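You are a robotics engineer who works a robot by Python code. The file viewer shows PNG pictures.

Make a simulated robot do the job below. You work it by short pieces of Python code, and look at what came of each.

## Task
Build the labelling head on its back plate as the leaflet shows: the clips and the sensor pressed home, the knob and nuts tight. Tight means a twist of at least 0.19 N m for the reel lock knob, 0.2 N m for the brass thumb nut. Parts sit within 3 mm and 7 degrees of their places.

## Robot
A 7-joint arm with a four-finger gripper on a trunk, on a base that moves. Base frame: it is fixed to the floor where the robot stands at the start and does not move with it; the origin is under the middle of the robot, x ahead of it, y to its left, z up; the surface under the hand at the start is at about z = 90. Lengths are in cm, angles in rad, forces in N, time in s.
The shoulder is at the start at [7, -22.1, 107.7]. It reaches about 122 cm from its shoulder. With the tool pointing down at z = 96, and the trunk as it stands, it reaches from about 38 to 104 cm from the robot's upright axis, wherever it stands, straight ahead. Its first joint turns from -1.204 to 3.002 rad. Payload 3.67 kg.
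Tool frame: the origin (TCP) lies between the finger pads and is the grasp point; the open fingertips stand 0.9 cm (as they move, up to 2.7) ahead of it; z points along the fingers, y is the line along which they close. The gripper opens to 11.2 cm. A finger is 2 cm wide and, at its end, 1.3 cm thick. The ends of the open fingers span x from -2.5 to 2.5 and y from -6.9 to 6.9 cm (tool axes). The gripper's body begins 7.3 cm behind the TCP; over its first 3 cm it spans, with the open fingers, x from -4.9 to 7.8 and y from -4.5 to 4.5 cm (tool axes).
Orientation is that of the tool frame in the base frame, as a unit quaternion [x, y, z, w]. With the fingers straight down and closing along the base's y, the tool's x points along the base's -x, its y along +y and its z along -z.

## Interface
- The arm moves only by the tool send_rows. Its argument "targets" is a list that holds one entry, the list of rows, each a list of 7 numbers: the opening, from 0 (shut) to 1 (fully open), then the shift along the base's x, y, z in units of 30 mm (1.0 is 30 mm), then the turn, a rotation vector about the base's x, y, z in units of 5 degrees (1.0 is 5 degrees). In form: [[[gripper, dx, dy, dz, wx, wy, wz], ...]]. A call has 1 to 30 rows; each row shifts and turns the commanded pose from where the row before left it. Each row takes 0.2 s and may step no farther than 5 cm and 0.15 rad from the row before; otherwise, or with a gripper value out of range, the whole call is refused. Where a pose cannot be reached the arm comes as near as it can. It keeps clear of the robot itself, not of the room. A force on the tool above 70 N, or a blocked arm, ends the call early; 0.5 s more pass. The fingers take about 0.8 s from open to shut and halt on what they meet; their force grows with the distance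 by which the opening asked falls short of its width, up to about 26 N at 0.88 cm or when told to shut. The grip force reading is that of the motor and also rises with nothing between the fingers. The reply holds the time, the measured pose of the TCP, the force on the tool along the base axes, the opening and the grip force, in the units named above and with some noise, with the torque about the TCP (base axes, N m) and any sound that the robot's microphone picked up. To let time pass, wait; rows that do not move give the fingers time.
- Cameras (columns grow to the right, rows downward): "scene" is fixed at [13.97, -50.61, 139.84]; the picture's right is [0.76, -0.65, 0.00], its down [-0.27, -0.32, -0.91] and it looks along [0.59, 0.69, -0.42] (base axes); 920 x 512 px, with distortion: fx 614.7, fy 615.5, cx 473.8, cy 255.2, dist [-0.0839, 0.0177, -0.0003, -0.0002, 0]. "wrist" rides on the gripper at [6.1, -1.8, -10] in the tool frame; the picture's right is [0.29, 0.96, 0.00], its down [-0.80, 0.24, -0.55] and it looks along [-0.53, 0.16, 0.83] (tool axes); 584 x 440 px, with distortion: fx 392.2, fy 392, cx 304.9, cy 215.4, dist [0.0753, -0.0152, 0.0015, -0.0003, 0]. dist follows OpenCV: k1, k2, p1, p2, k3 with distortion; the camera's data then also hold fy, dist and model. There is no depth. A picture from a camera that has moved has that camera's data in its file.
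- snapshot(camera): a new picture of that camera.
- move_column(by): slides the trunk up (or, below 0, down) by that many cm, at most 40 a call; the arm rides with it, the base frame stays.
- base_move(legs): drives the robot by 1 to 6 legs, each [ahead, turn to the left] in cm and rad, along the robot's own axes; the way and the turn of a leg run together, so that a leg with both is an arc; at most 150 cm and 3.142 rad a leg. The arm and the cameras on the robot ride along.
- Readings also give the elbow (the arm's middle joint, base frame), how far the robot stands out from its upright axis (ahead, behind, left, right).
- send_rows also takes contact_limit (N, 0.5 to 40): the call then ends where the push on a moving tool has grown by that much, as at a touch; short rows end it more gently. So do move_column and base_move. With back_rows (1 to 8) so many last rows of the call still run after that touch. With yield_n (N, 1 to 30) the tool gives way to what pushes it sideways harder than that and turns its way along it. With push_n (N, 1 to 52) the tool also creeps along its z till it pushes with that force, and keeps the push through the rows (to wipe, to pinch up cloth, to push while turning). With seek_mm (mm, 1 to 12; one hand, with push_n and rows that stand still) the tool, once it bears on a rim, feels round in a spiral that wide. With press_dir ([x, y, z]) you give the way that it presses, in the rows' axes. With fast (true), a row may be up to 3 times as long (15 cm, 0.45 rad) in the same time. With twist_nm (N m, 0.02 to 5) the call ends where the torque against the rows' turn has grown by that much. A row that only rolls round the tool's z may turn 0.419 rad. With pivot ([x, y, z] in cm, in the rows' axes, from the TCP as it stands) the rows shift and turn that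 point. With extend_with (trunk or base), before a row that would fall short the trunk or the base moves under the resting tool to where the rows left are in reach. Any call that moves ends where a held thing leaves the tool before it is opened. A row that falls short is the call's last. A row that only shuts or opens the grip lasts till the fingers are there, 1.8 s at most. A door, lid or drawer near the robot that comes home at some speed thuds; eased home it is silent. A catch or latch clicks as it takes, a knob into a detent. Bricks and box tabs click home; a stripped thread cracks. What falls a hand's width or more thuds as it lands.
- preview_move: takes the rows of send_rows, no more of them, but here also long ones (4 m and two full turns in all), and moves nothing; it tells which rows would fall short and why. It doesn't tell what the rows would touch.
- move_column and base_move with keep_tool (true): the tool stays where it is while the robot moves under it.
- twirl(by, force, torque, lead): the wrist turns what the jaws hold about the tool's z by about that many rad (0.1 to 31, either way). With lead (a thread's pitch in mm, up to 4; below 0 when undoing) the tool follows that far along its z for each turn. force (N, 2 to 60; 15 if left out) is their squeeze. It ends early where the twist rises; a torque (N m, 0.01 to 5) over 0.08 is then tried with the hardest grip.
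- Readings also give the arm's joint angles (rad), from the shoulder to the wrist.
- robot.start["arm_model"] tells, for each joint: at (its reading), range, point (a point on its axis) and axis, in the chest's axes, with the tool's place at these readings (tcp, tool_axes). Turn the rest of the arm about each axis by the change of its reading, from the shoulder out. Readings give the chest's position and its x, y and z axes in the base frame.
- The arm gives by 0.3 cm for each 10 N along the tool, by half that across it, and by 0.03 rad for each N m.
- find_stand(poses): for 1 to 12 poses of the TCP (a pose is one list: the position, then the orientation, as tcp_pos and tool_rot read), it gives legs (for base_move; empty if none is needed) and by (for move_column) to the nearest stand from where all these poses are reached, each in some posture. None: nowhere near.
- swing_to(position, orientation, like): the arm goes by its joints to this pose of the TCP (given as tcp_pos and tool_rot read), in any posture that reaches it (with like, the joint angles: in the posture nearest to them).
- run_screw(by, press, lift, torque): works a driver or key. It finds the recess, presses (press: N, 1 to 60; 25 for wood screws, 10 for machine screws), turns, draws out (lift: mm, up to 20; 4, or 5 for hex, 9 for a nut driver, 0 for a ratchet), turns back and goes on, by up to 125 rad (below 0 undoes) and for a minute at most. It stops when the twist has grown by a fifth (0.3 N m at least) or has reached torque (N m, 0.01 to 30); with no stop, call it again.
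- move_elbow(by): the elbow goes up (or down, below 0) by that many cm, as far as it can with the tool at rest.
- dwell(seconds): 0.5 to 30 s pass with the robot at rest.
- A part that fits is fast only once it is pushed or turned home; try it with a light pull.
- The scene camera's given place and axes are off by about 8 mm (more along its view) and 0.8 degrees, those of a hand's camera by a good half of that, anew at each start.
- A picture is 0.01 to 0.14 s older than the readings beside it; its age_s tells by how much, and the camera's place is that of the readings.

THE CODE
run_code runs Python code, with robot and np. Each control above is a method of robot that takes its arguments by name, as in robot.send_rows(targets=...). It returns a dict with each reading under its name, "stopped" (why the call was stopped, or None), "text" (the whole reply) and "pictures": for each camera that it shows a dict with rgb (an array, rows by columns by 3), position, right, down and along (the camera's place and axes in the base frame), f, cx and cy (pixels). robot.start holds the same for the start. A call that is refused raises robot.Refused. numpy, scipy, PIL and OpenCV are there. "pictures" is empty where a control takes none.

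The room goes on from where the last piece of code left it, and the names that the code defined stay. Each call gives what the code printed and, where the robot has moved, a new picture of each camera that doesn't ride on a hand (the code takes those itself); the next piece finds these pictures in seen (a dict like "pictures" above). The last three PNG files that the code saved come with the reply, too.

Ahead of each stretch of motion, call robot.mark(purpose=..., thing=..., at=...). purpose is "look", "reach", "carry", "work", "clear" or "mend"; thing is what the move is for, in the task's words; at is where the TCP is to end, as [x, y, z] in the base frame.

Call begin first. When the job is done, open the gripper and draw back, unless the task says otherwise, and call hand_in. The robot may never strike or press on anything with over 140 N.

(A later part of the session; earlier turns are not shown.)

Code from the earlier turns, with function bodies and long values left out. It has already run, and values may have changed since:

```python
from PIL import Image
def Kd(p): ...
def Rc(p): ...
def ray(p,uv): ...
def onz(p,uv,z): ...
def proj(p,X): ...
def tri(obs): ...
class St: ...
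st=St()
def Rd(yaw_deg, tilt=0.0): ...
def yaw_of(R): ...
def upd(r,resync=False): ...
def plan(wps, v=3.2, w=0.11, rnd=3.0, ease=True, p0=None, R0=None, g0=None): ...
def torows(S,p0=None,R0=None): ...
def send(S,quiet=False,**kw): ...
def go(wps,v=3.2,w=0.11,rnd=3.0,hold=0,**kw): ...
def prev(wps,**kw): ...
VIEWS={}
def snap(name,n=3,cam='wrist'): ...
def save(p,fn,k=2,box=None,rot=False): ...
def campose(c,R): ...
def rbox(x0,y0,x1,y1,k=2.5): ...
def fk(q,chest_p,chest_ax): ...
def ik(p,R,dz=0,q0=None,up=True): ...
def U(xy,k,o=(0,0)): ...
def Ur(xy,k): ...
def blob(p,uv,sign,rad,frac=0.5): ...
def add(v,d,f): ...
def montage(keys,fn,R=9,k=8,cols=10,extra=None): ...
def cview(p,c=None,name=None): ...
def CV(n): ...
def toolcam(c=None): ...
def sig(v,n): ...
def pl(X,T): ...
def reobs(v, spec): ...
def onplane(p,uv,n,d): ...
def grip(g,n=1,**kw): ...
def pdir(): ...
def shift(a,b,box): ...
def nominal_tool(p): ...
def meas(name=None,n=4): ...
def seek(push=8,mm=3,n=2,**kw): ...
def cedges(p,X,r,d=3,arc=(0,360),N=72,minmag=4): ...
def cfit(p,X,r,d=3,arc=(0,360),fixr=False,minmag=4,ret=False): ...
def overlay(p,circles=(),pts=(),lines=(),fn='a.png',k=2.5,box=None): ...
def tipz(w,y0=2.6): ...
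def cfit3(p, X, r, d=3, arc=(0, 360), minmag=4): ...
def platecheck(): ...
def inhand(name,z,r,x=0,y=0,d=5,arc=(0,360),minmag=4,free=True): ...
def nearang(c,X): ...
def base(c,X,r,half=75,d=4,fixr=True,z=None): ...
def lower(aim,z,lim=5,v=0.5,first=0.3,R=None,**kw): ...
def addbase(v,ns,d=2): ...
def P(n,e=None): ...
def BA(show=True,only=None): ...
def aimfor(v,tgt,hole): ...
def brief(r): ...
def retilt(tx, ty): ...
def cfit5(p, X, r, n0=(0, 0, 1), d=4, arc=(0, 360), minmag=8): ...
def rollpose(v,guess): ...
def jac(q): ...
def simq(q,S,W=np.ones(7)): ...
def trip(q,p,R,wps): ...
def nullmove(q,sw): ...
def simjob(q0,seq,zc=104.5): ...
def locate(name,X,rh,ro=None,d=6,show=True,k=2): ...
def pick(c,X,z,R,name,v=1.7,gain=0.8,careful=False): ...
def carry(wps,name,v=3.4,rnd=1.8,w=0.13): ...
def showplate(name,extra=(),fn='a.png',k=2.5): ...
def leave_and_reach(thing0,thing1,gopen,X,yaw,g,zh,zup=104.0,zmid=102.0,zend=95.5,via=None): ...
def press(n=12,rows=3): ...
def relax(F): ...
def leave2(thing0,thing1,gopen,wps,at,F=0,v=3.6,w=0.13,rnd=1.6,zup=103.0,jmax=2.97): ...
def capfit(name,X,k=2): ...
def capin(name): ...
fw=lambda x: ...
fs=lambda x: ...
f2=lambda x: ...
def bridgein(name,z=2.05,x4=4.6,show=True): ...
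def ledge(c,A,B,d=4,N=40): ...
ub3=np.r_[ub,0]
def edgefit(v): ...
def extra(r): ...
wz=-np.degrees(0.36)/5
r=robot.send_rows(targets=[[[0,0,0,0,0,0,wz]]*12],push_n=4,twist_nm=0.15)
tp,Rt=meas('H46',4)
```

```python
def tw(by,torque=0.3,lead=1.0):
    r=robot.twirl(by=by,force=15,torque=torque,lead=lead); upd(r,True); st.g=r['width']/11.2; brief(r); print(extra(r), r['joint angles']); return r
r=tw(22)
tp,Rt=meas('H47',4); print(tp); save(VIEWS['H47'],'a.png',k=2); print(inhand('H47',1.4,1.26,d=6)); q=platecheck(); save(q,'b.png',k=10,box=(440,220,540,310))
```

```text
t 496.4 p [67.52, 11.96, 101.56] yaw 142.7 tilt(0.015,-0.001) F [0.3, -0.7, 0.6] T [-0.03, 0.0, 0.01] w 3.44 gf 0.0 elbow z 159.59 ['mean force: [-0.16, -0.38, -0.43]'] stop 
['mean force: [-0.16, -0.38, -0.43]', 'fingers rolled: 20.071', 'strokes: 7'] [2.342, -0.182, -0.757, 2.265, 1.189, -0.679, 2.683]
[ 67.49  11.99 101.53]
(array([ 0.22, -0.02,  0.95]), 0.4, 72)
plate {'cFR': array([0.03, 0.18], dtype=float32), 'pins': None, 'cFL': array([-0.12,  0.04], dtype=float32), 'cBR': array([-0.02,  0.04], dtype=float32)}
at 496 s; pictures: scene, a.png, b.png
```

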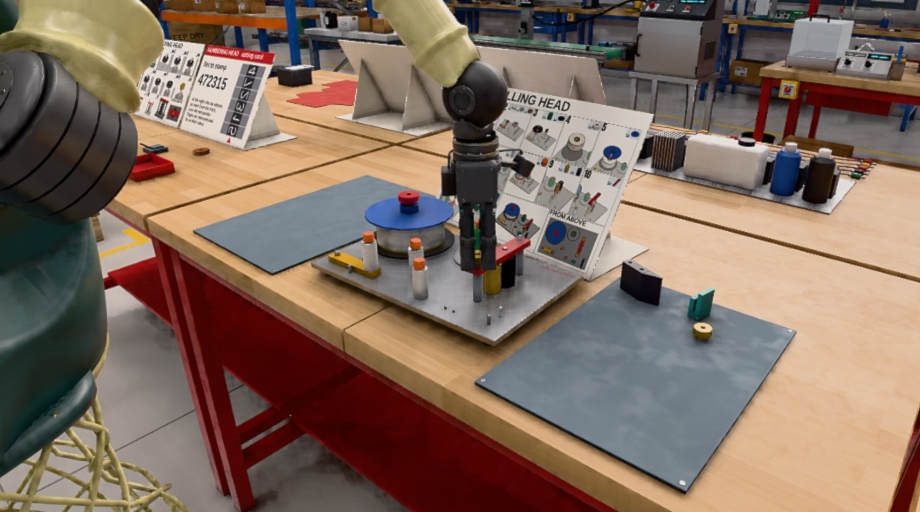

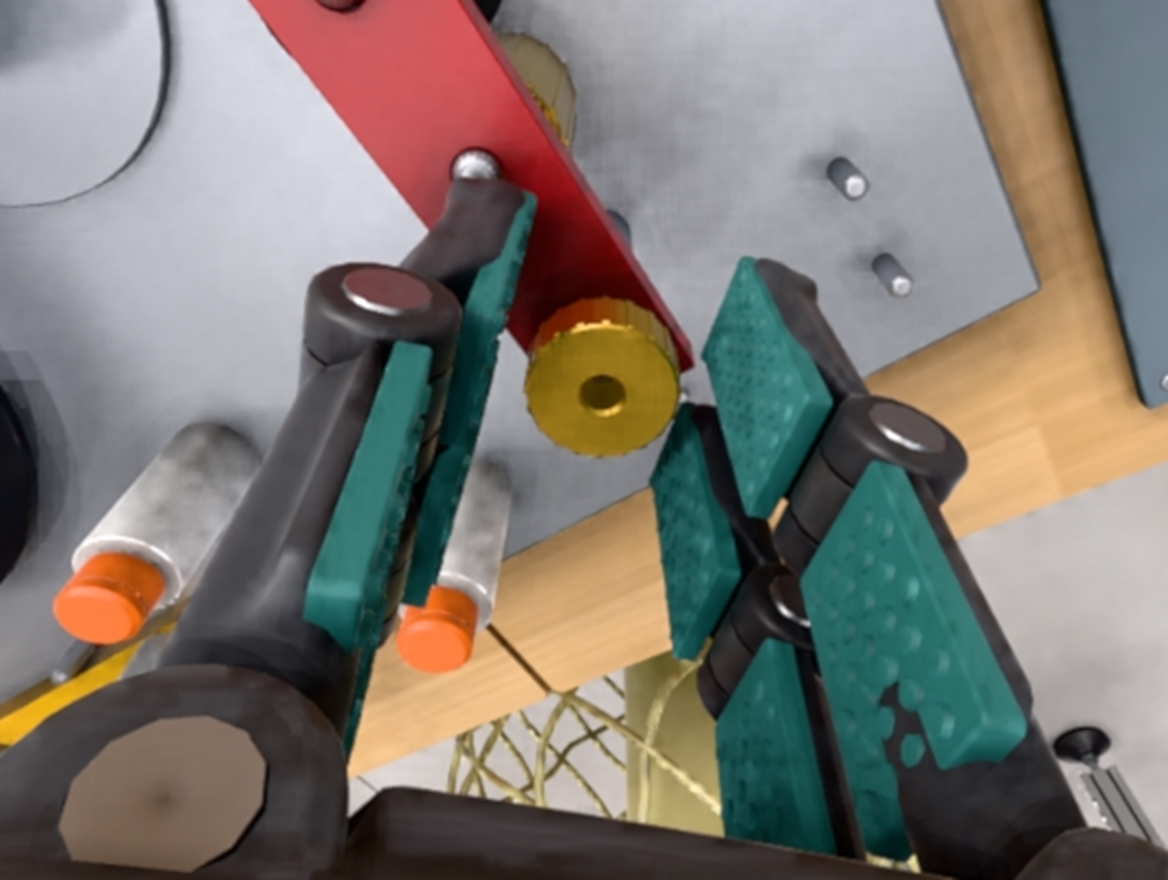

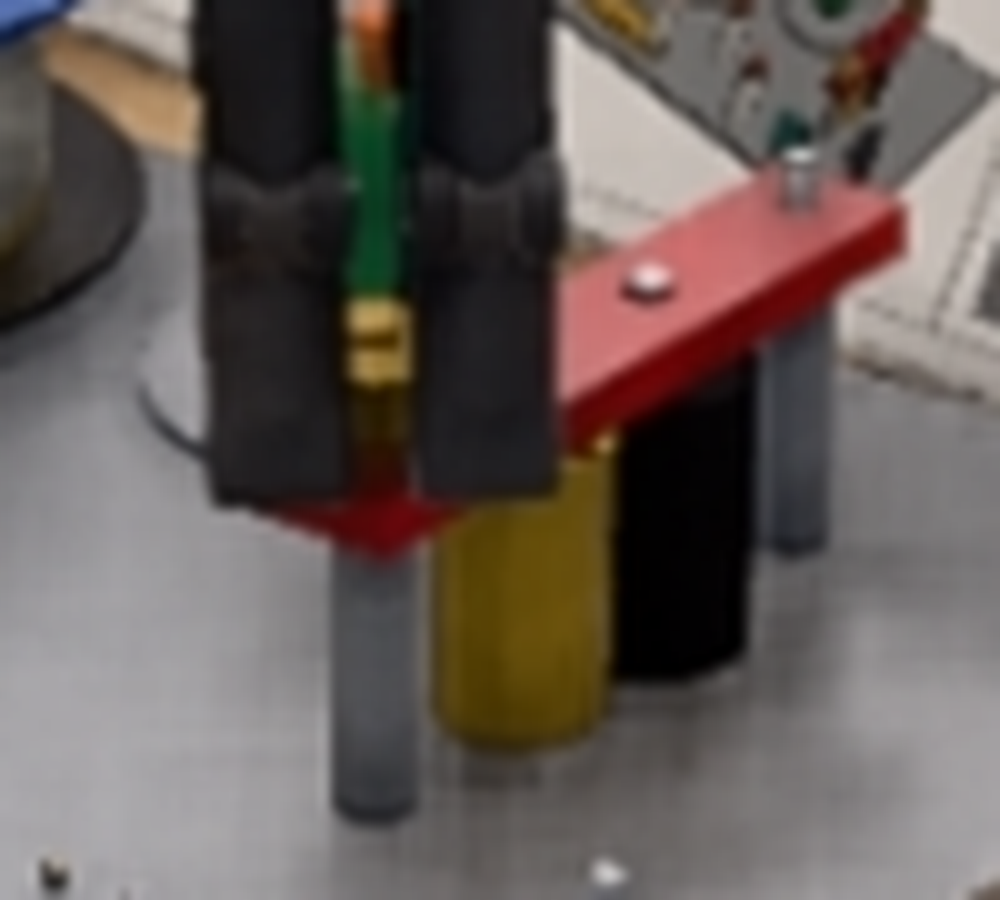

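```python
print(inhand('H46',1.4,0.39,d=5,free=False),inhand('H47',1.4,0.39,d=5,free=False),inhand('H47',1.3,1.26,d=5,free=False))
y=yaw_of(st.mR); send([(st.p+[0.02,0,0.22],Rd(y),st.g)])
r=tw(31)
tp,Rt=meas('H48',4); print(tp); save(VIEWS['H48'],'a.png',k=2); print(inhand('H48',1.5,1.26,d=6,free=False)); q=platecheck(); save(q,'b.png',k=10,box=(440,220,540,310))
```

```text
(array([-0.05, -0.  ,  1.4 ]), 0.402, 0.17, 72) (array([-0.02,  0.04,  1.4 ]), 0.348, 0.24, 72) (array([0.02, 0.04, 1.3 ]), 1.299, 0.39, 72)
t 497.1 p [67.47, 11.92, 101.83] yaw 142.6 tilt(-0.003,0.003) F [0.1, 0.0, 0.5] T [-0.01, -0.01, -0.01] w 3.44 gf 0.0 elbow z 159.7 [] stop 
t 517.8 p [67.43, 11.91, 102.0] yaw -170.8 tilt(-0.006,-0.000) F [1.3, 0.8, 0.6] T [0.0, 0.01, -0.02] w 3.57 gf 0.1 elbow z 163.24 ['mean force: [0.24, -0.31, -0.3]'] stop the twist at the wrist rose to the torque asked for
['mean force: [0.24, -0.31, -0.3]', 'fingers rolled: 2.443', 'strokes: 3', 'stopped: the twist at the wrist rose to the torque asked for'] [2.433, -0.08, -0.674, 2.255, 0.993, -0.571, 2.025]
[ 67.46  11.98 101.92]
(array([ 0.13, -0.03,  1.5 ]), 1.275, 0.39, 72)
plate {'cFR': array([-0.01,  0.36], dtype=float32), 'pins': array([-0.03,  0.32], dtype=float32), 'cFL': array([-0.09,  0.04], dtype=float32), 'cBR': array([0.04, 0.13], dtype=float32)}
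at 518 s; pictures: scene, a.png, b.png
```

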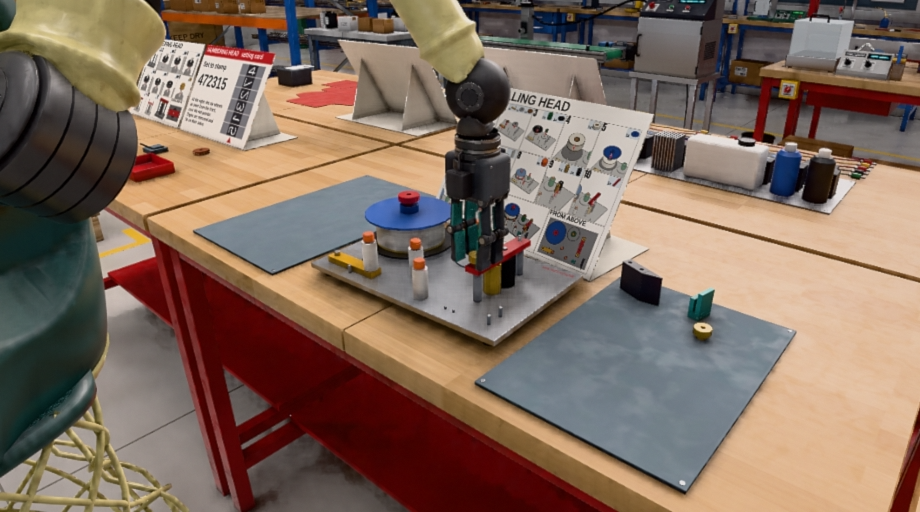

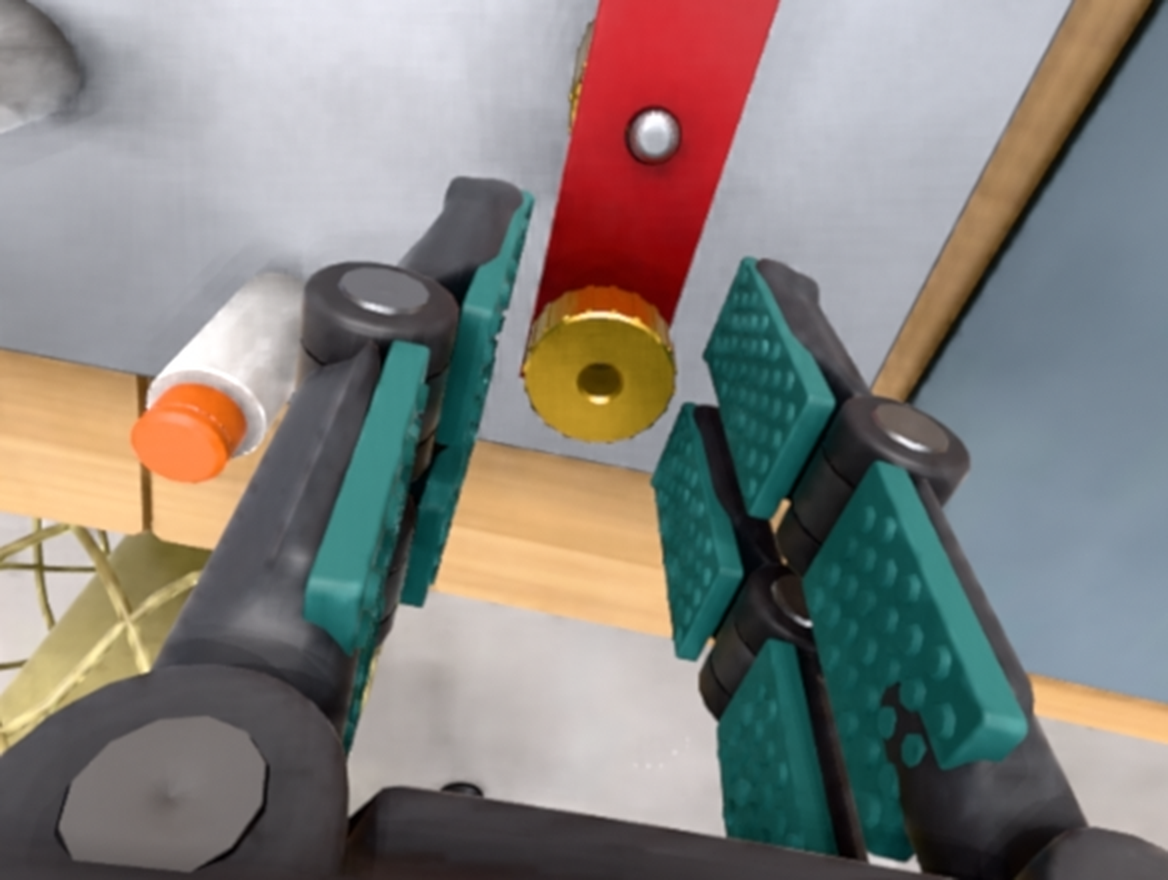

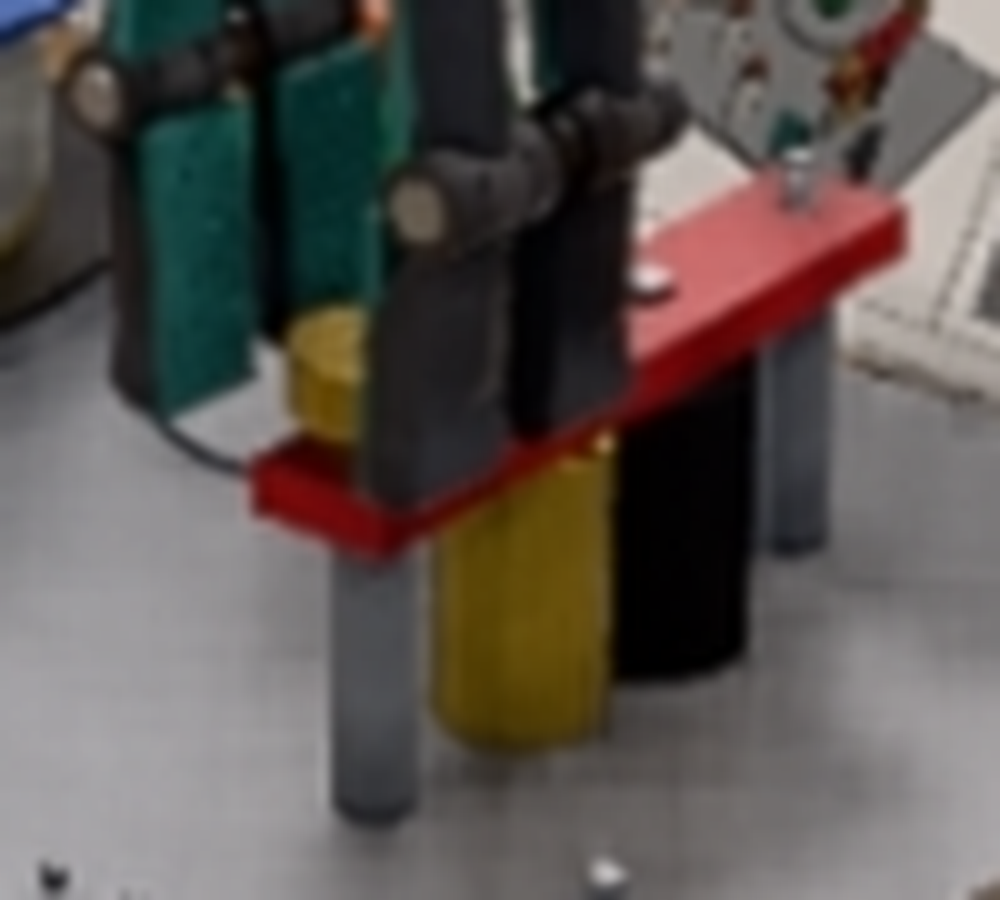

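```python
def leave3(thing0,thing1,wps,at,zup,v=3.6,w=0.14,rnd=1.6,jmax=2.95,R=None):
    p0=st.p.copy(); W=[(np.r_[p0[:2],zup],R,None)]+wps
    Q=simq(st.last['joint angles'],plan(W,v=1.5,w=0.06)); print('j1 max %.2f'%Q[:,0].max(),Q[-1])
    if Q[:,0].max()>jmax: print('not moved'); return None
    S=plan(W,v,w,rnd); S+=[S[-1]]*2
    robot.mark(purpose='reach',thing=thing1,at=[float(a) for a in at])
    return send(S)
X=np.array([87.17,-15.1,92.2])
r=leave3('brass thumb nut','brass thumb nut',[(np.array([73.5,4.0,103.6]),Rd(-112),0.34),(np.array([81.0,-7.0,102.0]),Rd(-50),0.35),(np.r_[X[:2]+[-0.8,0.3],99.6],Rd(5),0.35),(np.r_[X[:2],98.4],None,0.35),(np.r_[X[:2],97.0],None,0.35)],np.r_[X[:2],93.9],104.3,R=Rd(yaw_of(st.mR)))
if r:
    c,f,g=locate('V27',X,0.39,1.27); print(st.last['joint angles']); q=platecheck(); save(q,'b.png',k=10,box=(440,220,540,310))
```

```text
j1 max 2.64 [ 2.59  0.8  -0.53  1.58 -0.41 -0.7  -0.2 ]
t 523.7 p [87.34, -14.98, 96.95] yaw 4.9 tilt(0.002,-0.002) F [-0.8, -0.5, 0.1] T [0.0, 0.01, -0.03] w 3.85 gf 0.0 elbow z 154.46 ['mean force: [0.2, 0.39, -0.43]'] stop 
seen (array([ 87.18, -14.88,  92.2 ]), 0.394, 0.05, 72) (array([ 87.17, -14.88,  92.2 ]), 1.277, 0.12, 72) moved [0.01 0.22 0.  ] tool [ 87.28 -14.93  96.97] cmd [ 87.17 -15.1   97.  ]
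[2.587, 0.785, -0.536, 1.593, -0.41, -0.684, -0.187]
plate {'cFR': array([-0.29,  0.27], dtype=float32), 'pins': array([0.04, 0.1 ], dtype=float32), 'cFL': array([-0.12,  0.13], dtype=float32), 'cBR': array([-0.  ,  0.06], dtype=float32)}
at 524 s; pictures: scene, a.png, b.png
```

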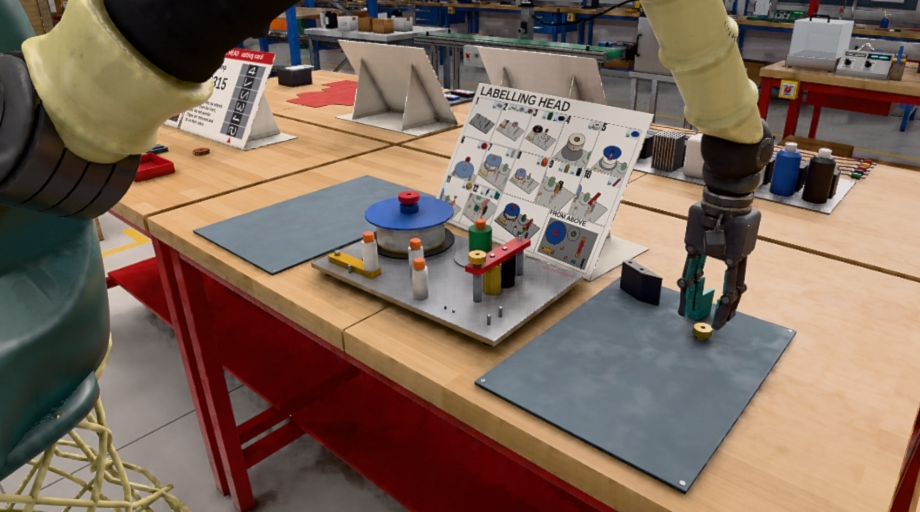

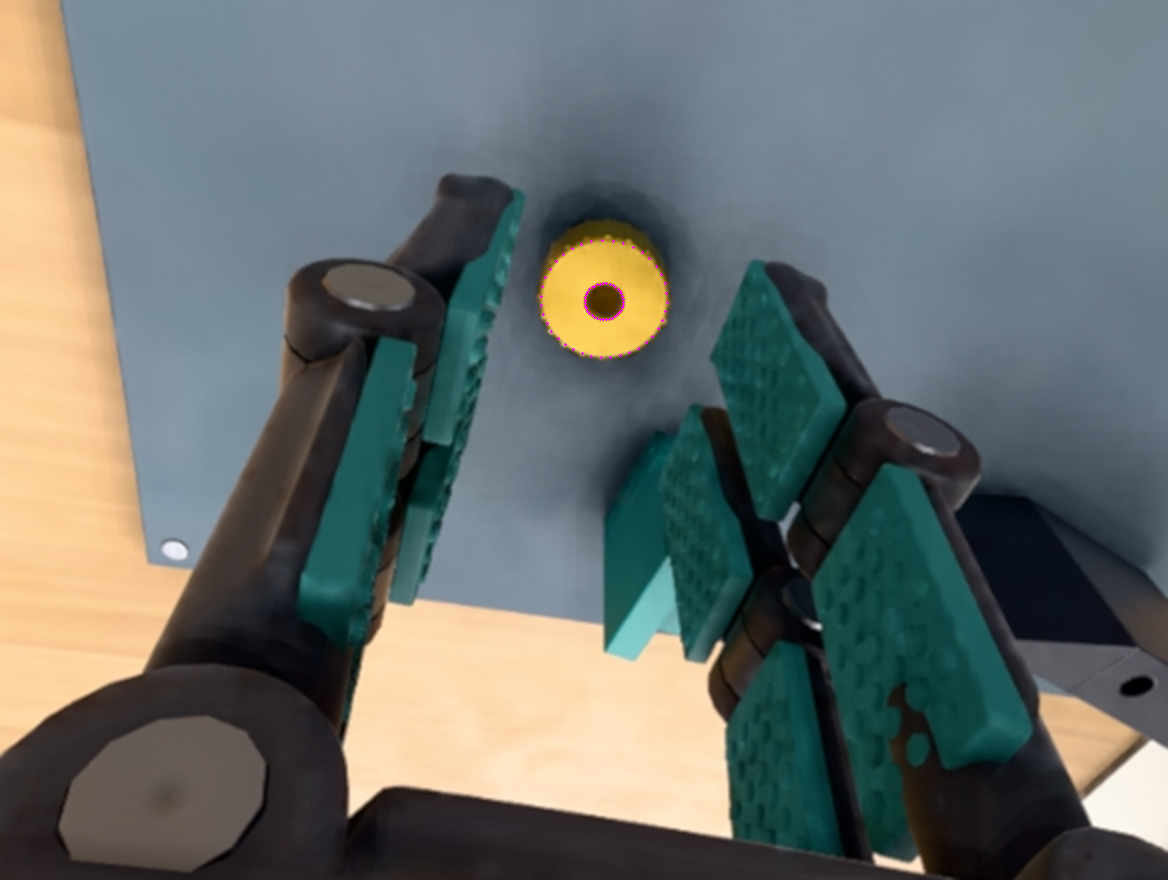

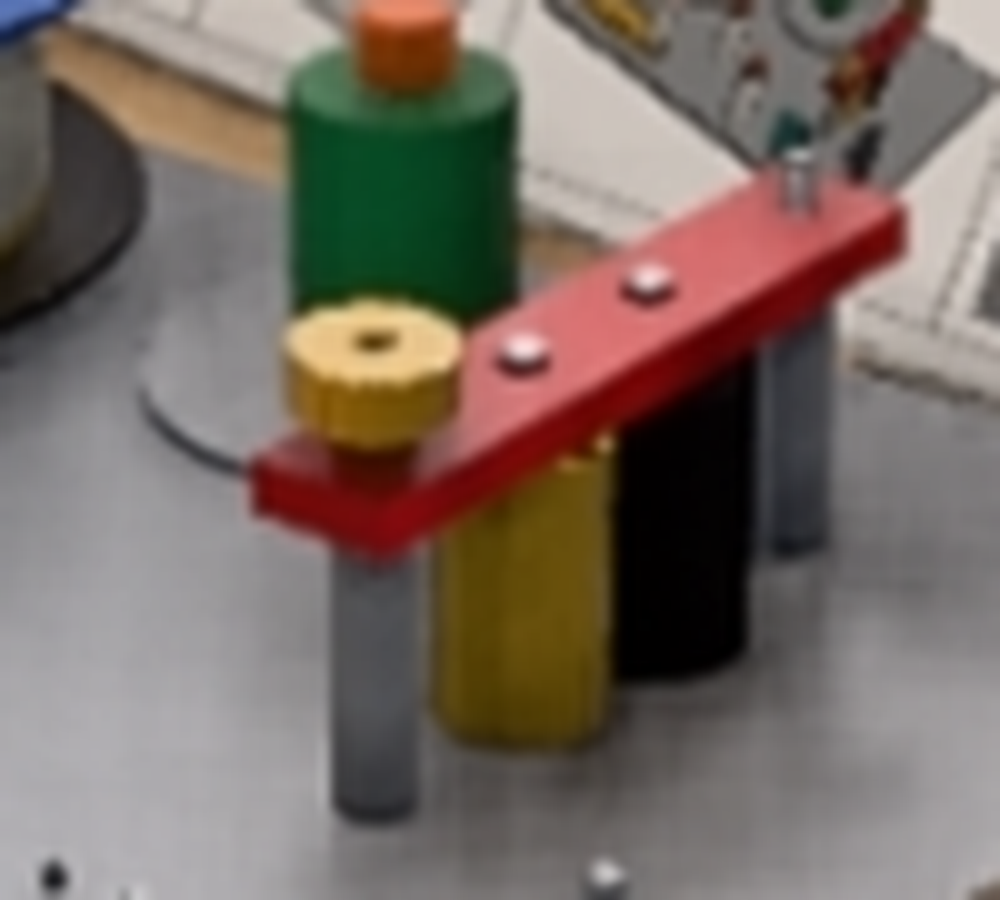

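```python
L=CV('L1'); s=CV('s14'); ur=lambda xy:np.array([583,439])-U(xy,2.5)
A=tri([(L,ur((1014,237))),(s,np.array([654.,113]))]); B=tri([(L,ur((917,1095))),(s,np.array([589.,280]))]); print(A,B)
print('along row from b2',(A[0]-P('b2'))@ub3,(B[0]-P('b2'))@ub3)
s=CV('schk'); T=P('b1'); overlay(s,[(np.r_[T[:2],99.97],1.27),(np.r_[T[:2],98.22],0.7)],[P('n1'),P('n2'),P('b2')],k=14,box=(455,232,535,290))
```

```text
(array([103.64,   8.58, 116.42]), [array([-0.3,  1. ]), array([-0.2,  0.4])]) (array([88.56,  7.4 , 90.32]), [array([ 0.3, -0.4]), array([ 0.2, -0.1])])
along row from b2 23.462668487644574 8.468766050196763
at 524 s; pictures: a.png
```

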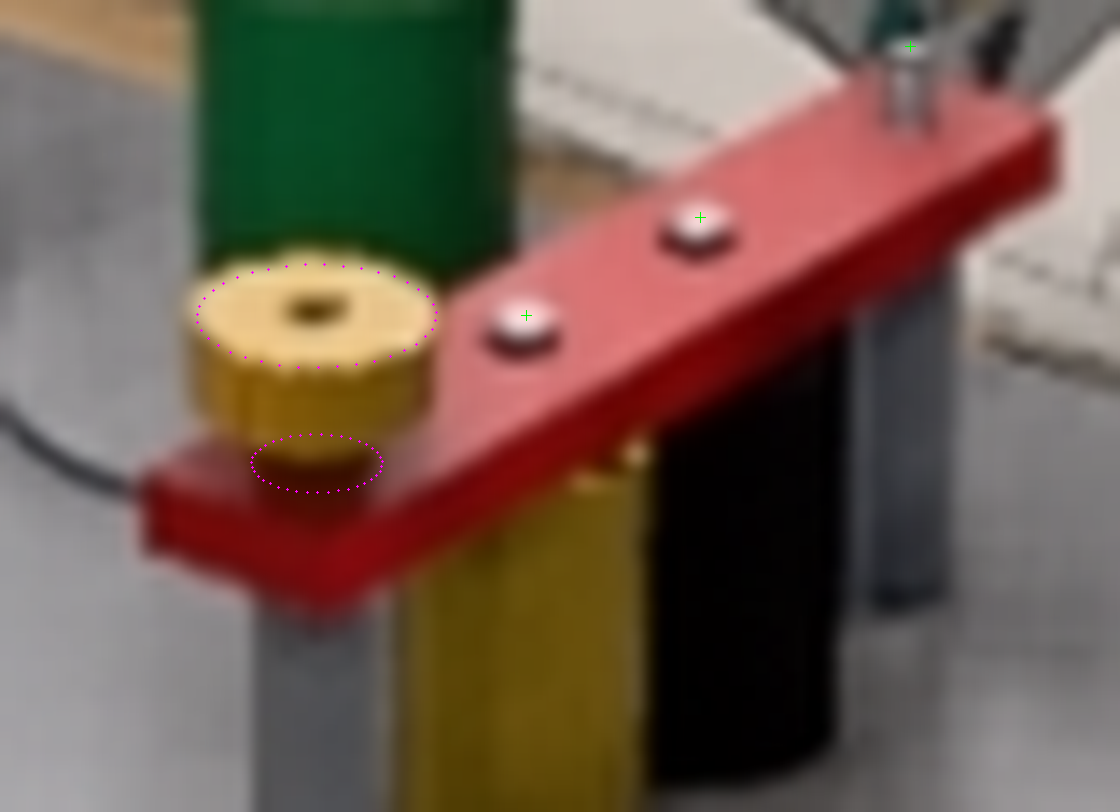

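```python
T=P('b2')+[-0.08,-0.15,0]
r=pick(c,g[0],93.92,Rd(5),'G22',gain=0.9)
print(inhand('G22',1.65,1.26,d=6), inhand('G22',1.65,0.39,d=6,free=False))
if 2.0<r['width']<2.7:
    p0=st.p.copy()
    robot.mark(purpose='carry',thing='brass thumb nut',at=[float(T[0]),float(T[1]),102.3])
    r=carry([(np.r_[p0[:2],100.0],None,0.0),(np.array([81.5,3.0,104.0]),Rd(65),0.0),(np.r_[T[:2],104.5],Rd(102),0.0),(np.r_[T[:2],103.4],None,0.0)],'H49')
    c=showplate('H49')
    print(inhand('H49',1.65,1.26,d=6), inhand('H49',1.65,0.39,d=6,free=False), st.last['joint angles'])
```

```text
t 525.4 p [87.03, -14.74, 94.19] yaw 4.9 tilt(0.002,-0.004) F [0.1, 0.3, 0.1] T [-0.03, 0.02, 0.0] w 3.85 gf 0.1 elbow z 152.53 [] stop 
t 527.3 p [87.19, -15.03, 93.84] yaw 4.9 tilt(0.004,-0.004) F [0.2, -0.7, 2.6] T [-0.01, -0.04, 0.02] w 2.36 gf 25.6 elbow z 152.21 ['mean force: [0.04, 0.09, 0.73]'] stop 
tool [ 87.18 -15.1   93.85]
(array([-0.06, -0.  ,  1.6 ]), 0.34, 72) (array([-0.08, -0.02,  1.65]), 0.397, 0.11, 72)
j1 max 2.75 [ 2.7   0.7  -0.13  2.   -0.89 -0.73 -1.05]
t 531.3 p [78.35, 14.16, 103.25] yaw 101.9 tilt(0.001,0.007) F [0.0, 0.5, -0.8] T [-0.03, 0.0, -0.02] w 2.36 gf 25.8 elbow z 160.06 ['mean force: [0.33, 0.49, -0.45]'] stop 
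(array([-0.09,  0.01,  1.66]), 0.56, 72) (array([-0.07, -0.02,  1.65]), 0.4, 0.08, 72) [2.693, 0.696, -0.14, 2.002, -0.887, -0.716, -1.054]
at 531 s; pictures: scene, a.png
```

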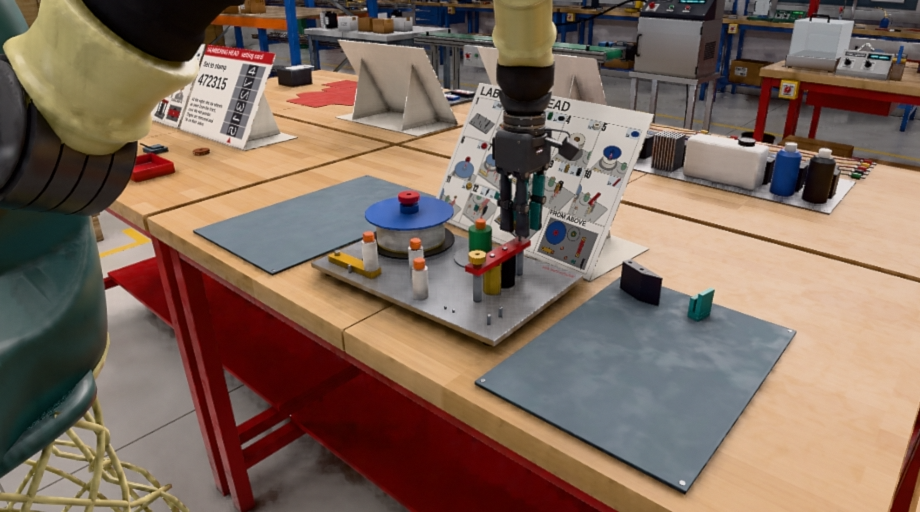

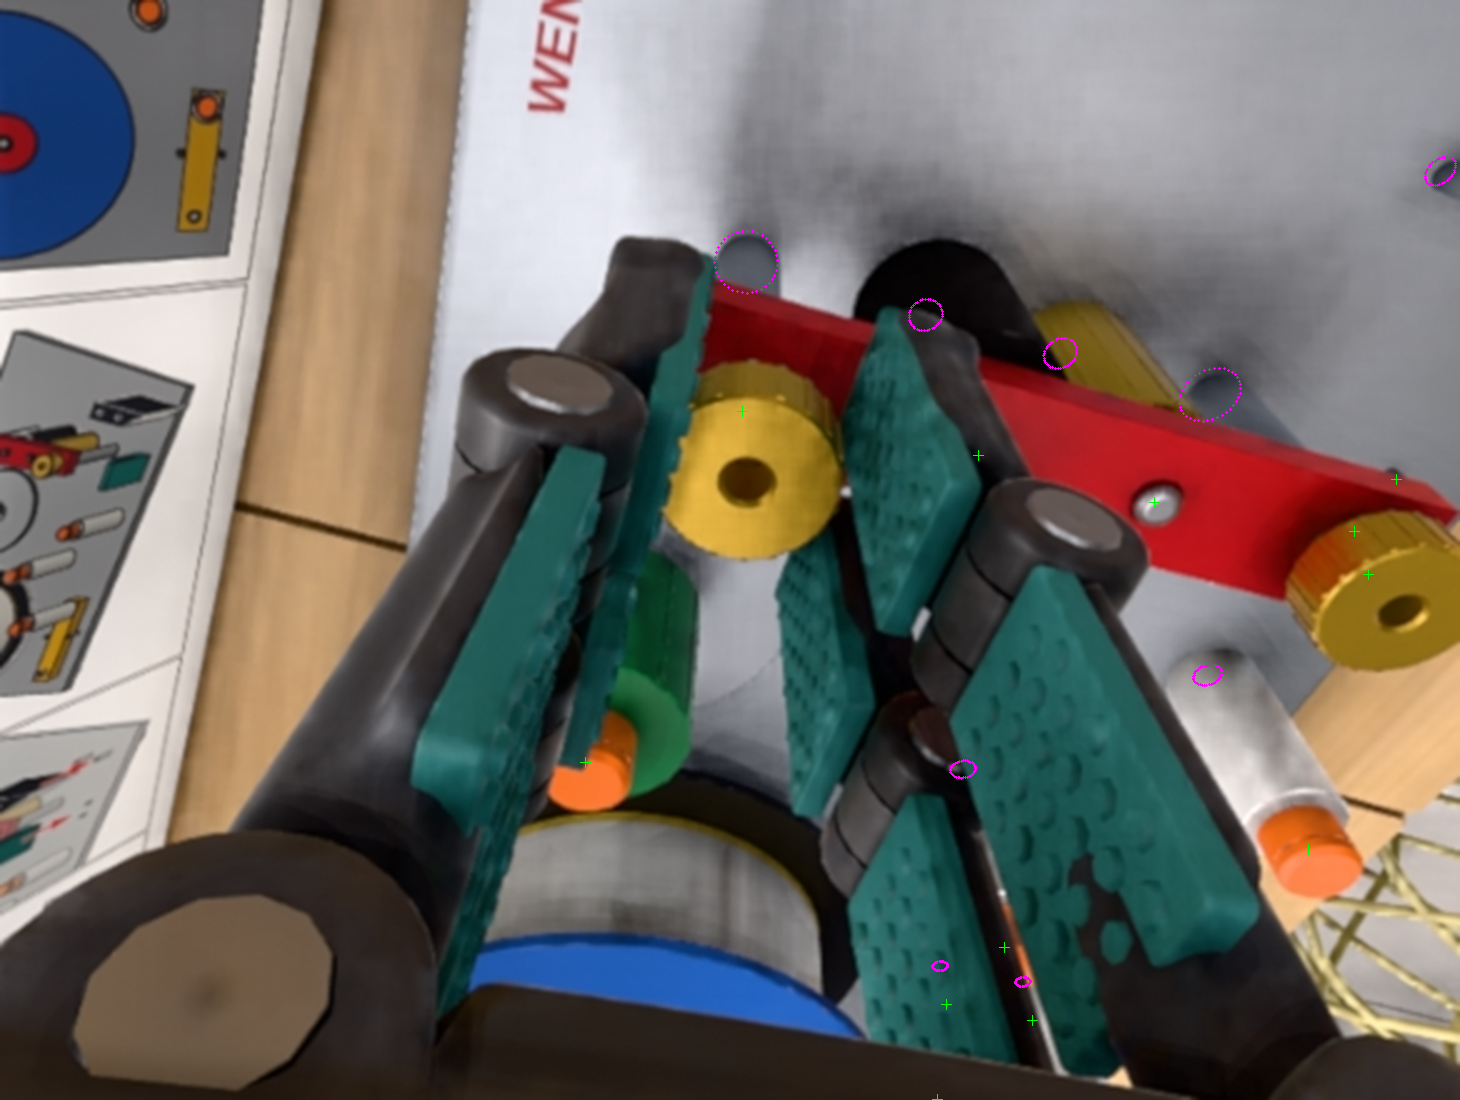

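```python
add('H49',dict(n1=(1156,505,1,7)),lambda x:U(x,2.5)); addbase('H49',['b1','b2','pb'],d=3)
BA(only=['H49'])
print(aimfor('H49',P('b2'),[-0.06,-0.01,3.35]))
c=CV('H49'); f=cfit(c,np.r_[P('b1')[:2],99.97],0.39,d=6); print('nut 1 top', f, tri([(c,proj(c,f[0])),(CV('H48'),proj(CV('H48'),cfit(CV('H48'),np.r_[P('b1')[:2],100.1],0.39,d=6)[0]))]))
```

```text
cost 148.6 n 478 wt [ 0.43 -0.08  0.02] [0.03 0.02 0.06] wr [-0.58 -0.14  0.03] [0.04 0.05 0.05] T {1: (array([ 0.88, -1.17]), 1.72)}
H49 [ 0.04 -0.01 -0.05] [ 0.02 -0.1   0.01]
b1 [67.51 12.   99.22] [0.03 0.03 0.06] H27(-0.6,0.1) H27_b(0.3,0.0) H28_b(0.0,-0.2) H29(0.4,-0.8) H29_b(-0.4,-0.4) H38(0.1,-0.2) H38_b(0.2,-0.1) H44_b(-0.3,0.1) H49_b(-0.5,-0.2) V1_b(0.3,0.1) V2(-0.2,2.2) V2_b(-0.3,-0.1) V3b_b(-0.2,-0.1) s2(0.3,-0.0) s3(0.6,-0.4) w0(0.3,0.8) w0_b(-0.1,-0.0)
b2 [78.43 14.34 99.22] [0.03 0.04 0.06] H36(0.2,0.1) H36_b(-0.1,-0.1) H38(0.0,-0.2) H44_b(-0.2,-0.2) H49_b(0.1,-0.2) H7(0.4,0.1) H7_b(-0.4,-0.1) H9(0.2,-0.1) H9_b(-0.3,-0.0) V1(0.2,1.0) V1_b(0.2,-0.2) V2(-0.1,2.1) V2_b(0.3,-0.2) s2(0.1,-1.4) s3(-0.1,-0.5) w0_b(0.1,-0.4)
n1 [71.19 12.79 98.54] [0.03 0.03 0.06] H27(0.2,-0.3) H27_b(0.4,0.5) H28_b(0.2,0.2) H29(-0.0,-1.0) H29_b(-0.1,0.3) H38_b(-0.2,0.6) H40(-0.5,0.3) H44(0.4,0.0) H49(1.5,1.1) V1(-0.8,-0.4) V1_b(0.3,0.3) V2(0.8,0.4) V2_b(-0.5,-0.1) V3b_b(-0.3,-0.2) s2(0.1,0.1) s3(0.3,0.2) w0(-0.1,0.4) w0_b(-0.1,0.0)
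pb [67.02  6.21 93.68] [0.03 0.04 0.07] H27(-1.5,-1.9) H27_b(0.5,0.1) H29_b(-0.0,0.2) H49_b(-0.5,-0.4) V2(0.2,0.2) V2_b(-0.5,0.0) V3(0.1,-0.2) V3b(0.8,0.7) V3b_b(-0.5,-0.1) V4(-0.0,0.2) s2(-0.1,0.6) s3(-0.0,0.4) w0(0.2,-0.6) w0_b(0.1,0.2)
off [0.01 0.13] tool-cmd [ 0.06 -0.06 -0.27]
[78.37 14.31]
nut 1 top (array([67.37, 12.04, 99.97]), 0.329, 0.09, 72) (array([ 67.46,  11.99, 100.09]), [array([1.2, 0.1]), array([-0.3, -1.1])])
at 531 s; pictures: none, as the robot has not moved
```

```python
r=lower([78.36,14.30],101.6,lim=4,v=0.22,first=0.1)
tp,Rt=meas('H50',4); print(tp)
if 101.85<tp[2]<102.32:
    robot.mark(purpose='work',thing='brass thumb nut',at=[78.4,14.3,101.7])
    r=robot.send_rows(targets=[[[0,0,0,0,0,0,wz]]*12],push_n=4,twist_nm=0.15); upd(r,True); brief(r); print(extra(r), r['joint angles'])
    tp,Rt=meas('H51',4); print(tp); save(VIEWS['H51'],'a.png',k=2); print(inhand('H51',1.6,0.39,d=6,free=False))
else: showplate('H50')
```

```text
t 533.2 p [78.34, 14.35, 102.09] yaw 101.9 tilt(0.001,0.007) F [-2.0, 2.5, -2.4] T [-0.01, 0.03, -0.01] w 2.31 gf 25.8 elbow z 159.5 [] stop stopped in row 7: the force on the tool changed by as much as was asked; the commanded pose now lies on the ro
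[ 78.39  14.37 102.  ]
t 537.0 p [78.38, 14.28, 102.05] yaw -145.4 tilt(0.004,0.001) F [-1.4, 2.9, 3.4] T [-0.02, 0.03, 0.04] w 2.31 gf 26.0 elbow z 160.37 [] stop 
["joints allow a turn about the tool's z of: [1.396, -6.283]"] [2.347, -0.056, -0.654, 2.0, 0.852, -0.67, 1.813]
[ 78.38  14.32 102.02]
(array([-0.01,  0.  ,  1.6 ]), 0.351, 0.29, 72)
at 537 s; pictures: scene, a.png
```

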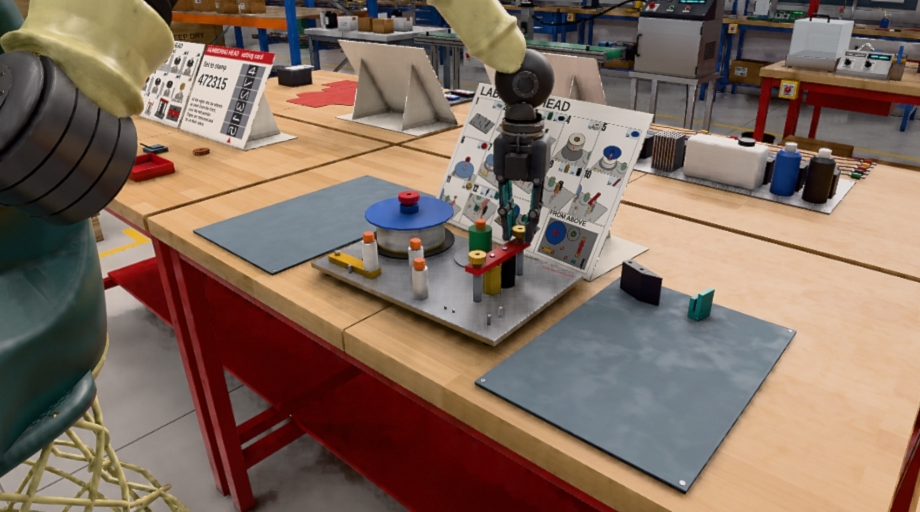

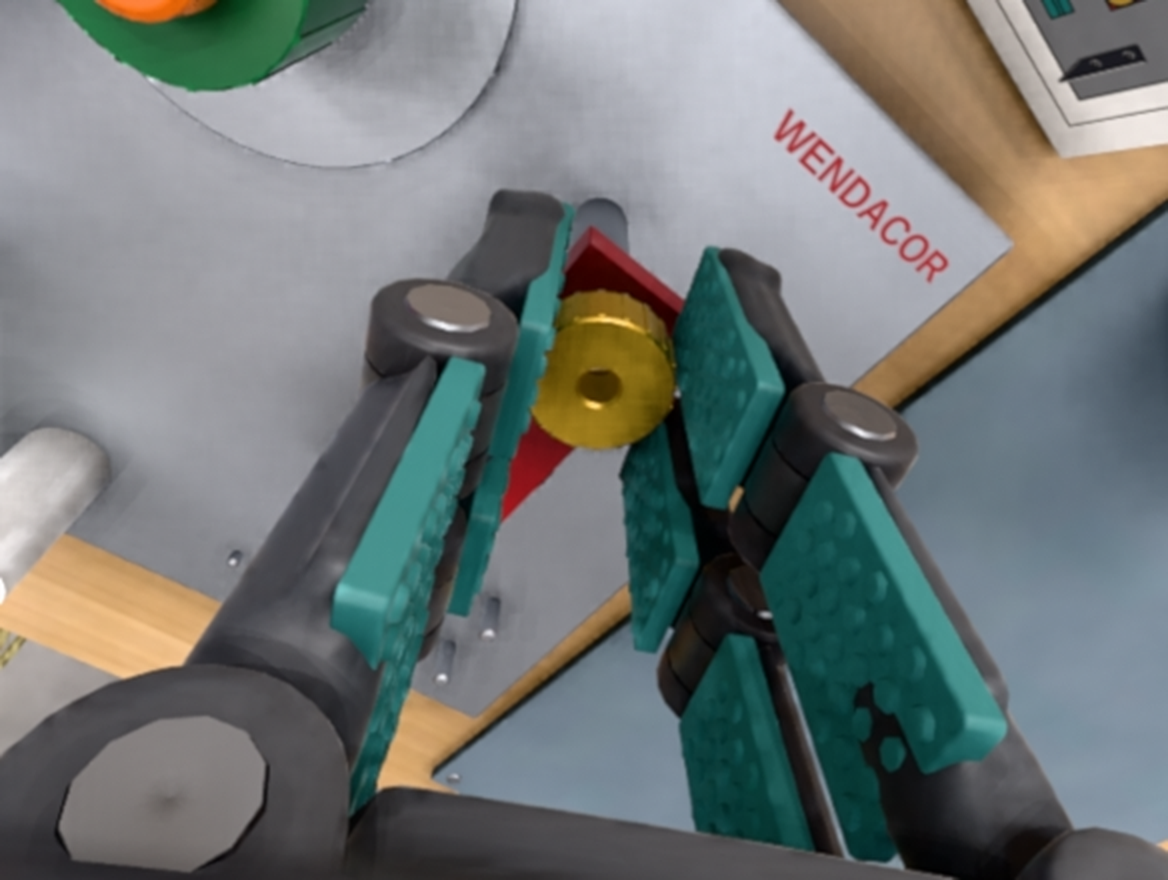

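```python
r=tw(31)
if not r['stopped']:
    tp,Rt=meas('H52',4); print(tp, inhand('H52',1.55,0.39,d=6,free=False), inhand('H52',1.55,1.26,d=6,free=False))
    r=tw(12)
tp,Rt=meas('H53',4); print(tp); save(VIEWS['H53'],'a.png',k=2); print(inhand('H53',1.55,1.26,d=6,free=False)); q=platecheck(); save(q,'b.png',k=10,box=(455,205,555,295))
```

```text
t 598.5 p [78.28, 14.3, 102.07] yaw 153.7 tilt(-0.004,0.007) F [1.0, -0.1, -0.2] T [0.01, -0.01, -0.02] w 3.5 gf 0.0 elbow z 155.69 ['mean force: [0.09, -0.18, -0.36]'] stop 
['mean force: [0.09, -0.18, -0.36]', 'fingers rolled: 19.897', 'strokes: 7'] [2.236, -0.183, -0.796, 1.998, 1.07, -0.831, 2.721]
[ 78.36  14.37 102.  ] (array([ 0.22, -0.05,  1.55]), 0.385, 0.1, 72) (array([ 0.2 , -0.05,  1.55]), 1.22, 0.31, 72)
t 619.8 p [78.28, 14.27, 102.12] yaw -160.2 tilt(-0.008,0.009) F [0.3, 0.2, -0.8] T [-0.02, 0.0, -0.04] w 3.57 gf 0.1 elbow z 159.79 ['mean force: [0.22, -0.39, 0.26]'] stop the twist at the wrist rose to the torque asked for
['mean force: [0.22, -0.39, 0.26]', 'fingers rolled: 2.443', 'strokes: 3', 'stopped: the twist at the wrist rose to the torque asked for'] [2.334, -0.075, -0.677, 1.997, 0.883, -0.705, 2.046]
[ 78.31  14.35 102.08]
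(array([ 0.22, -0.04,  1.55]), 1.216, 0.32, 72)
plate {'cFR': array([-0.36,  0.49], dtype=float32), 'pins': array([-0.5 ,  0.86], dtype=float32), 'cFL': array([-0.09,  0.06], dtype=float32), 'cBR': array([0.02, 0.2 ], dtype=float32)}
at 620 s; pictures: scene, a.png, b.png
```

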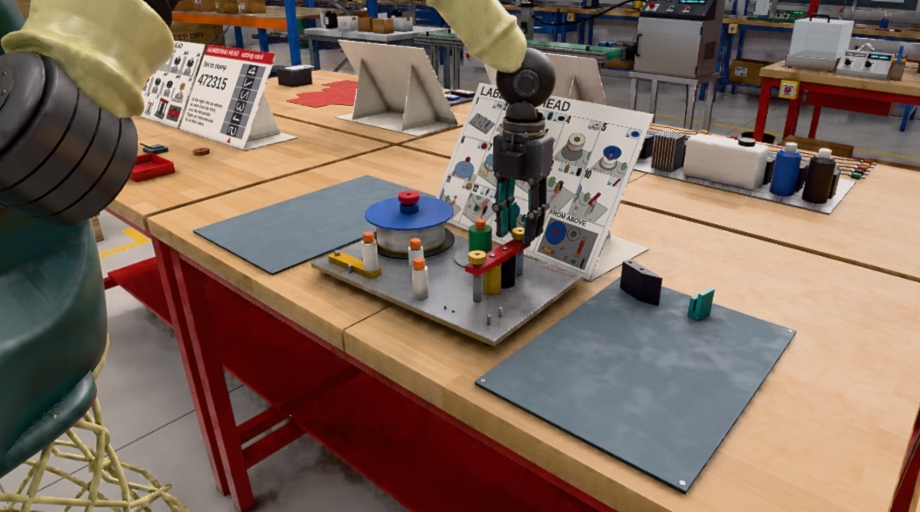

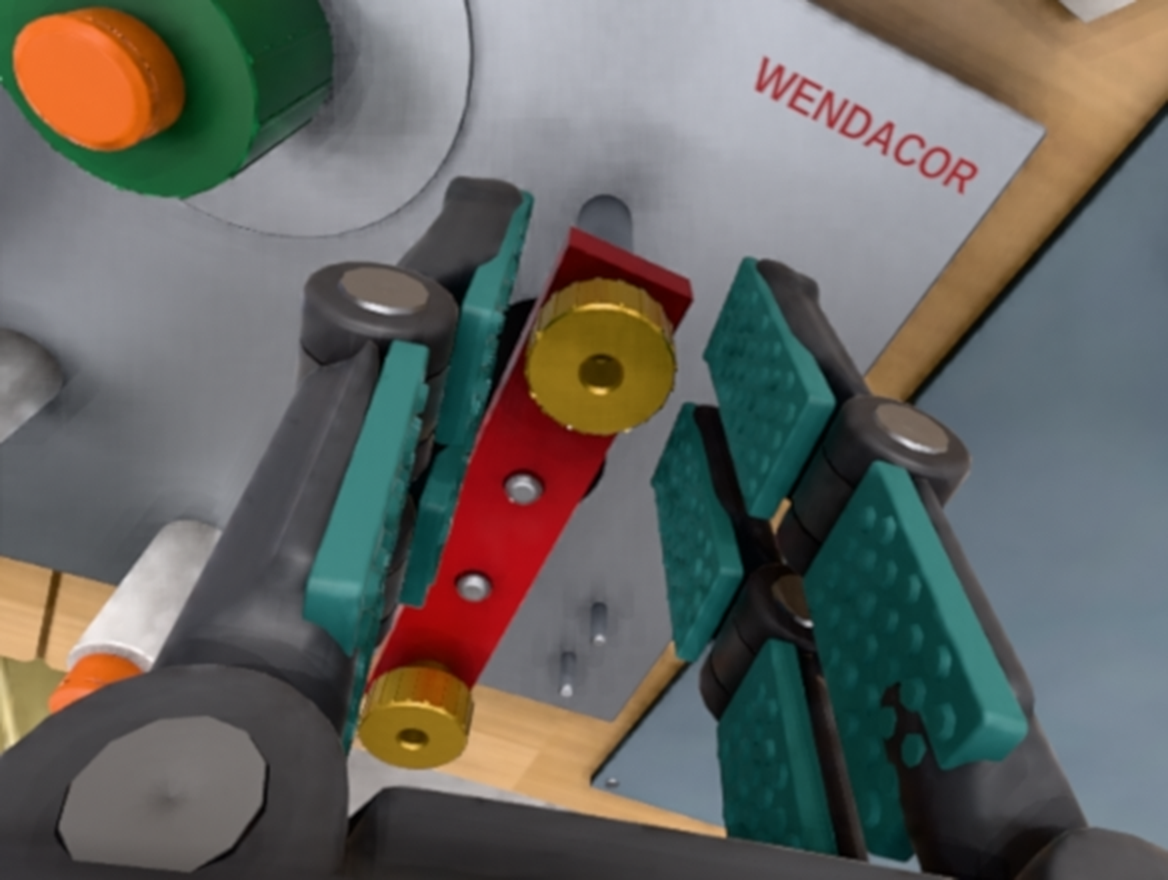

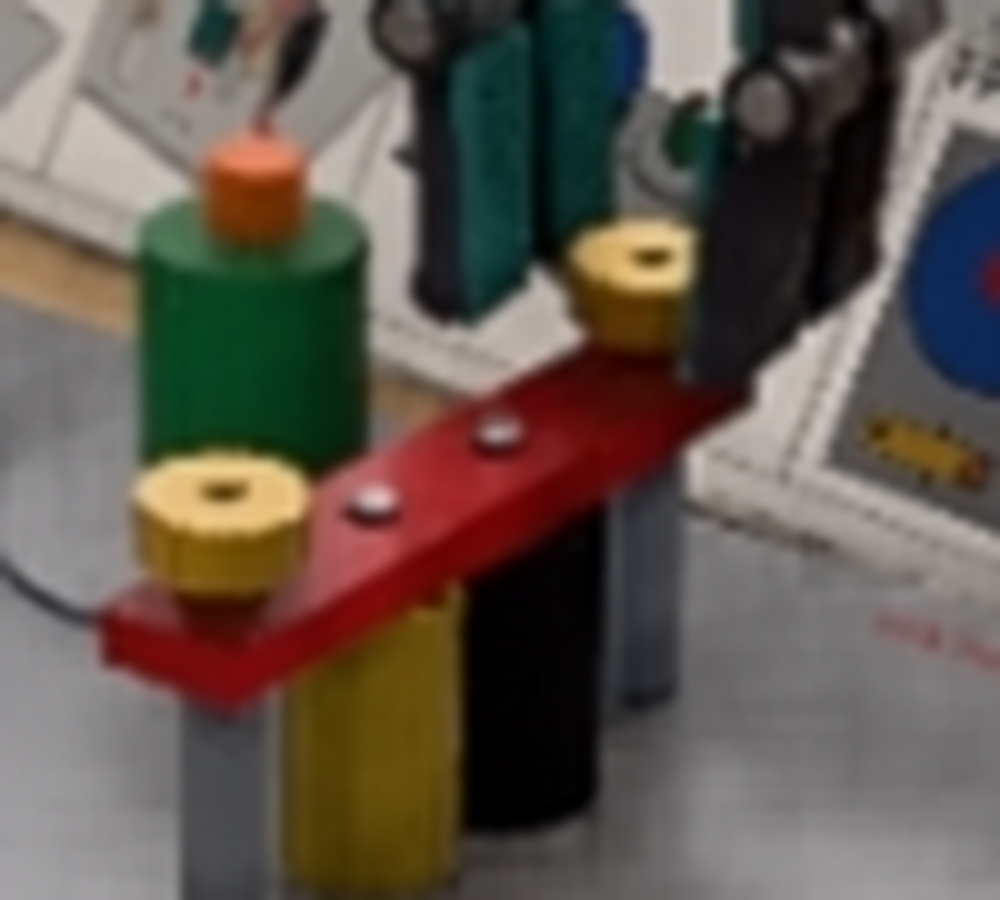

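```python
def crop(v,box,k,rot=180):
    im=Image.fromarray(VIEWS[v]['rgb']).crop(box); im=im.resize((int(im.width*k),int(im.height*k)),Image.BICUBIC); return im.rotate(rot,expand=True)
def sheet(ims,fn,W=1500):
    x=y=h=0; pos=[]
    for im in ims:
        if x+im.width>W: x=0; y+=h; h=0
        pos.append((x,y)); x+=im.width; h=max(h,im.height)
    S=Image.new('RGB',(W,y+h)); [S.paste(im,p) for im,p in zip(ims,pos)]; S.save(fn)
sheet([crop('H49',(0,130,90,230),8,90),crop('H51',(504,0,584,70),8,0),crop('H38',(280,325,350,400),8),crop('H43',(285,360,355,410),10)],'a.png')
sheet([crop('L2',(260,0,355,100),7),crop('L2',(125,0,215,70),8),crop('L1',(500,20,584,115),7),crop('L1',(365,15,445,90),8)],'b.png')
```

```text
at 620 s; pictures: a.png, b.png
```

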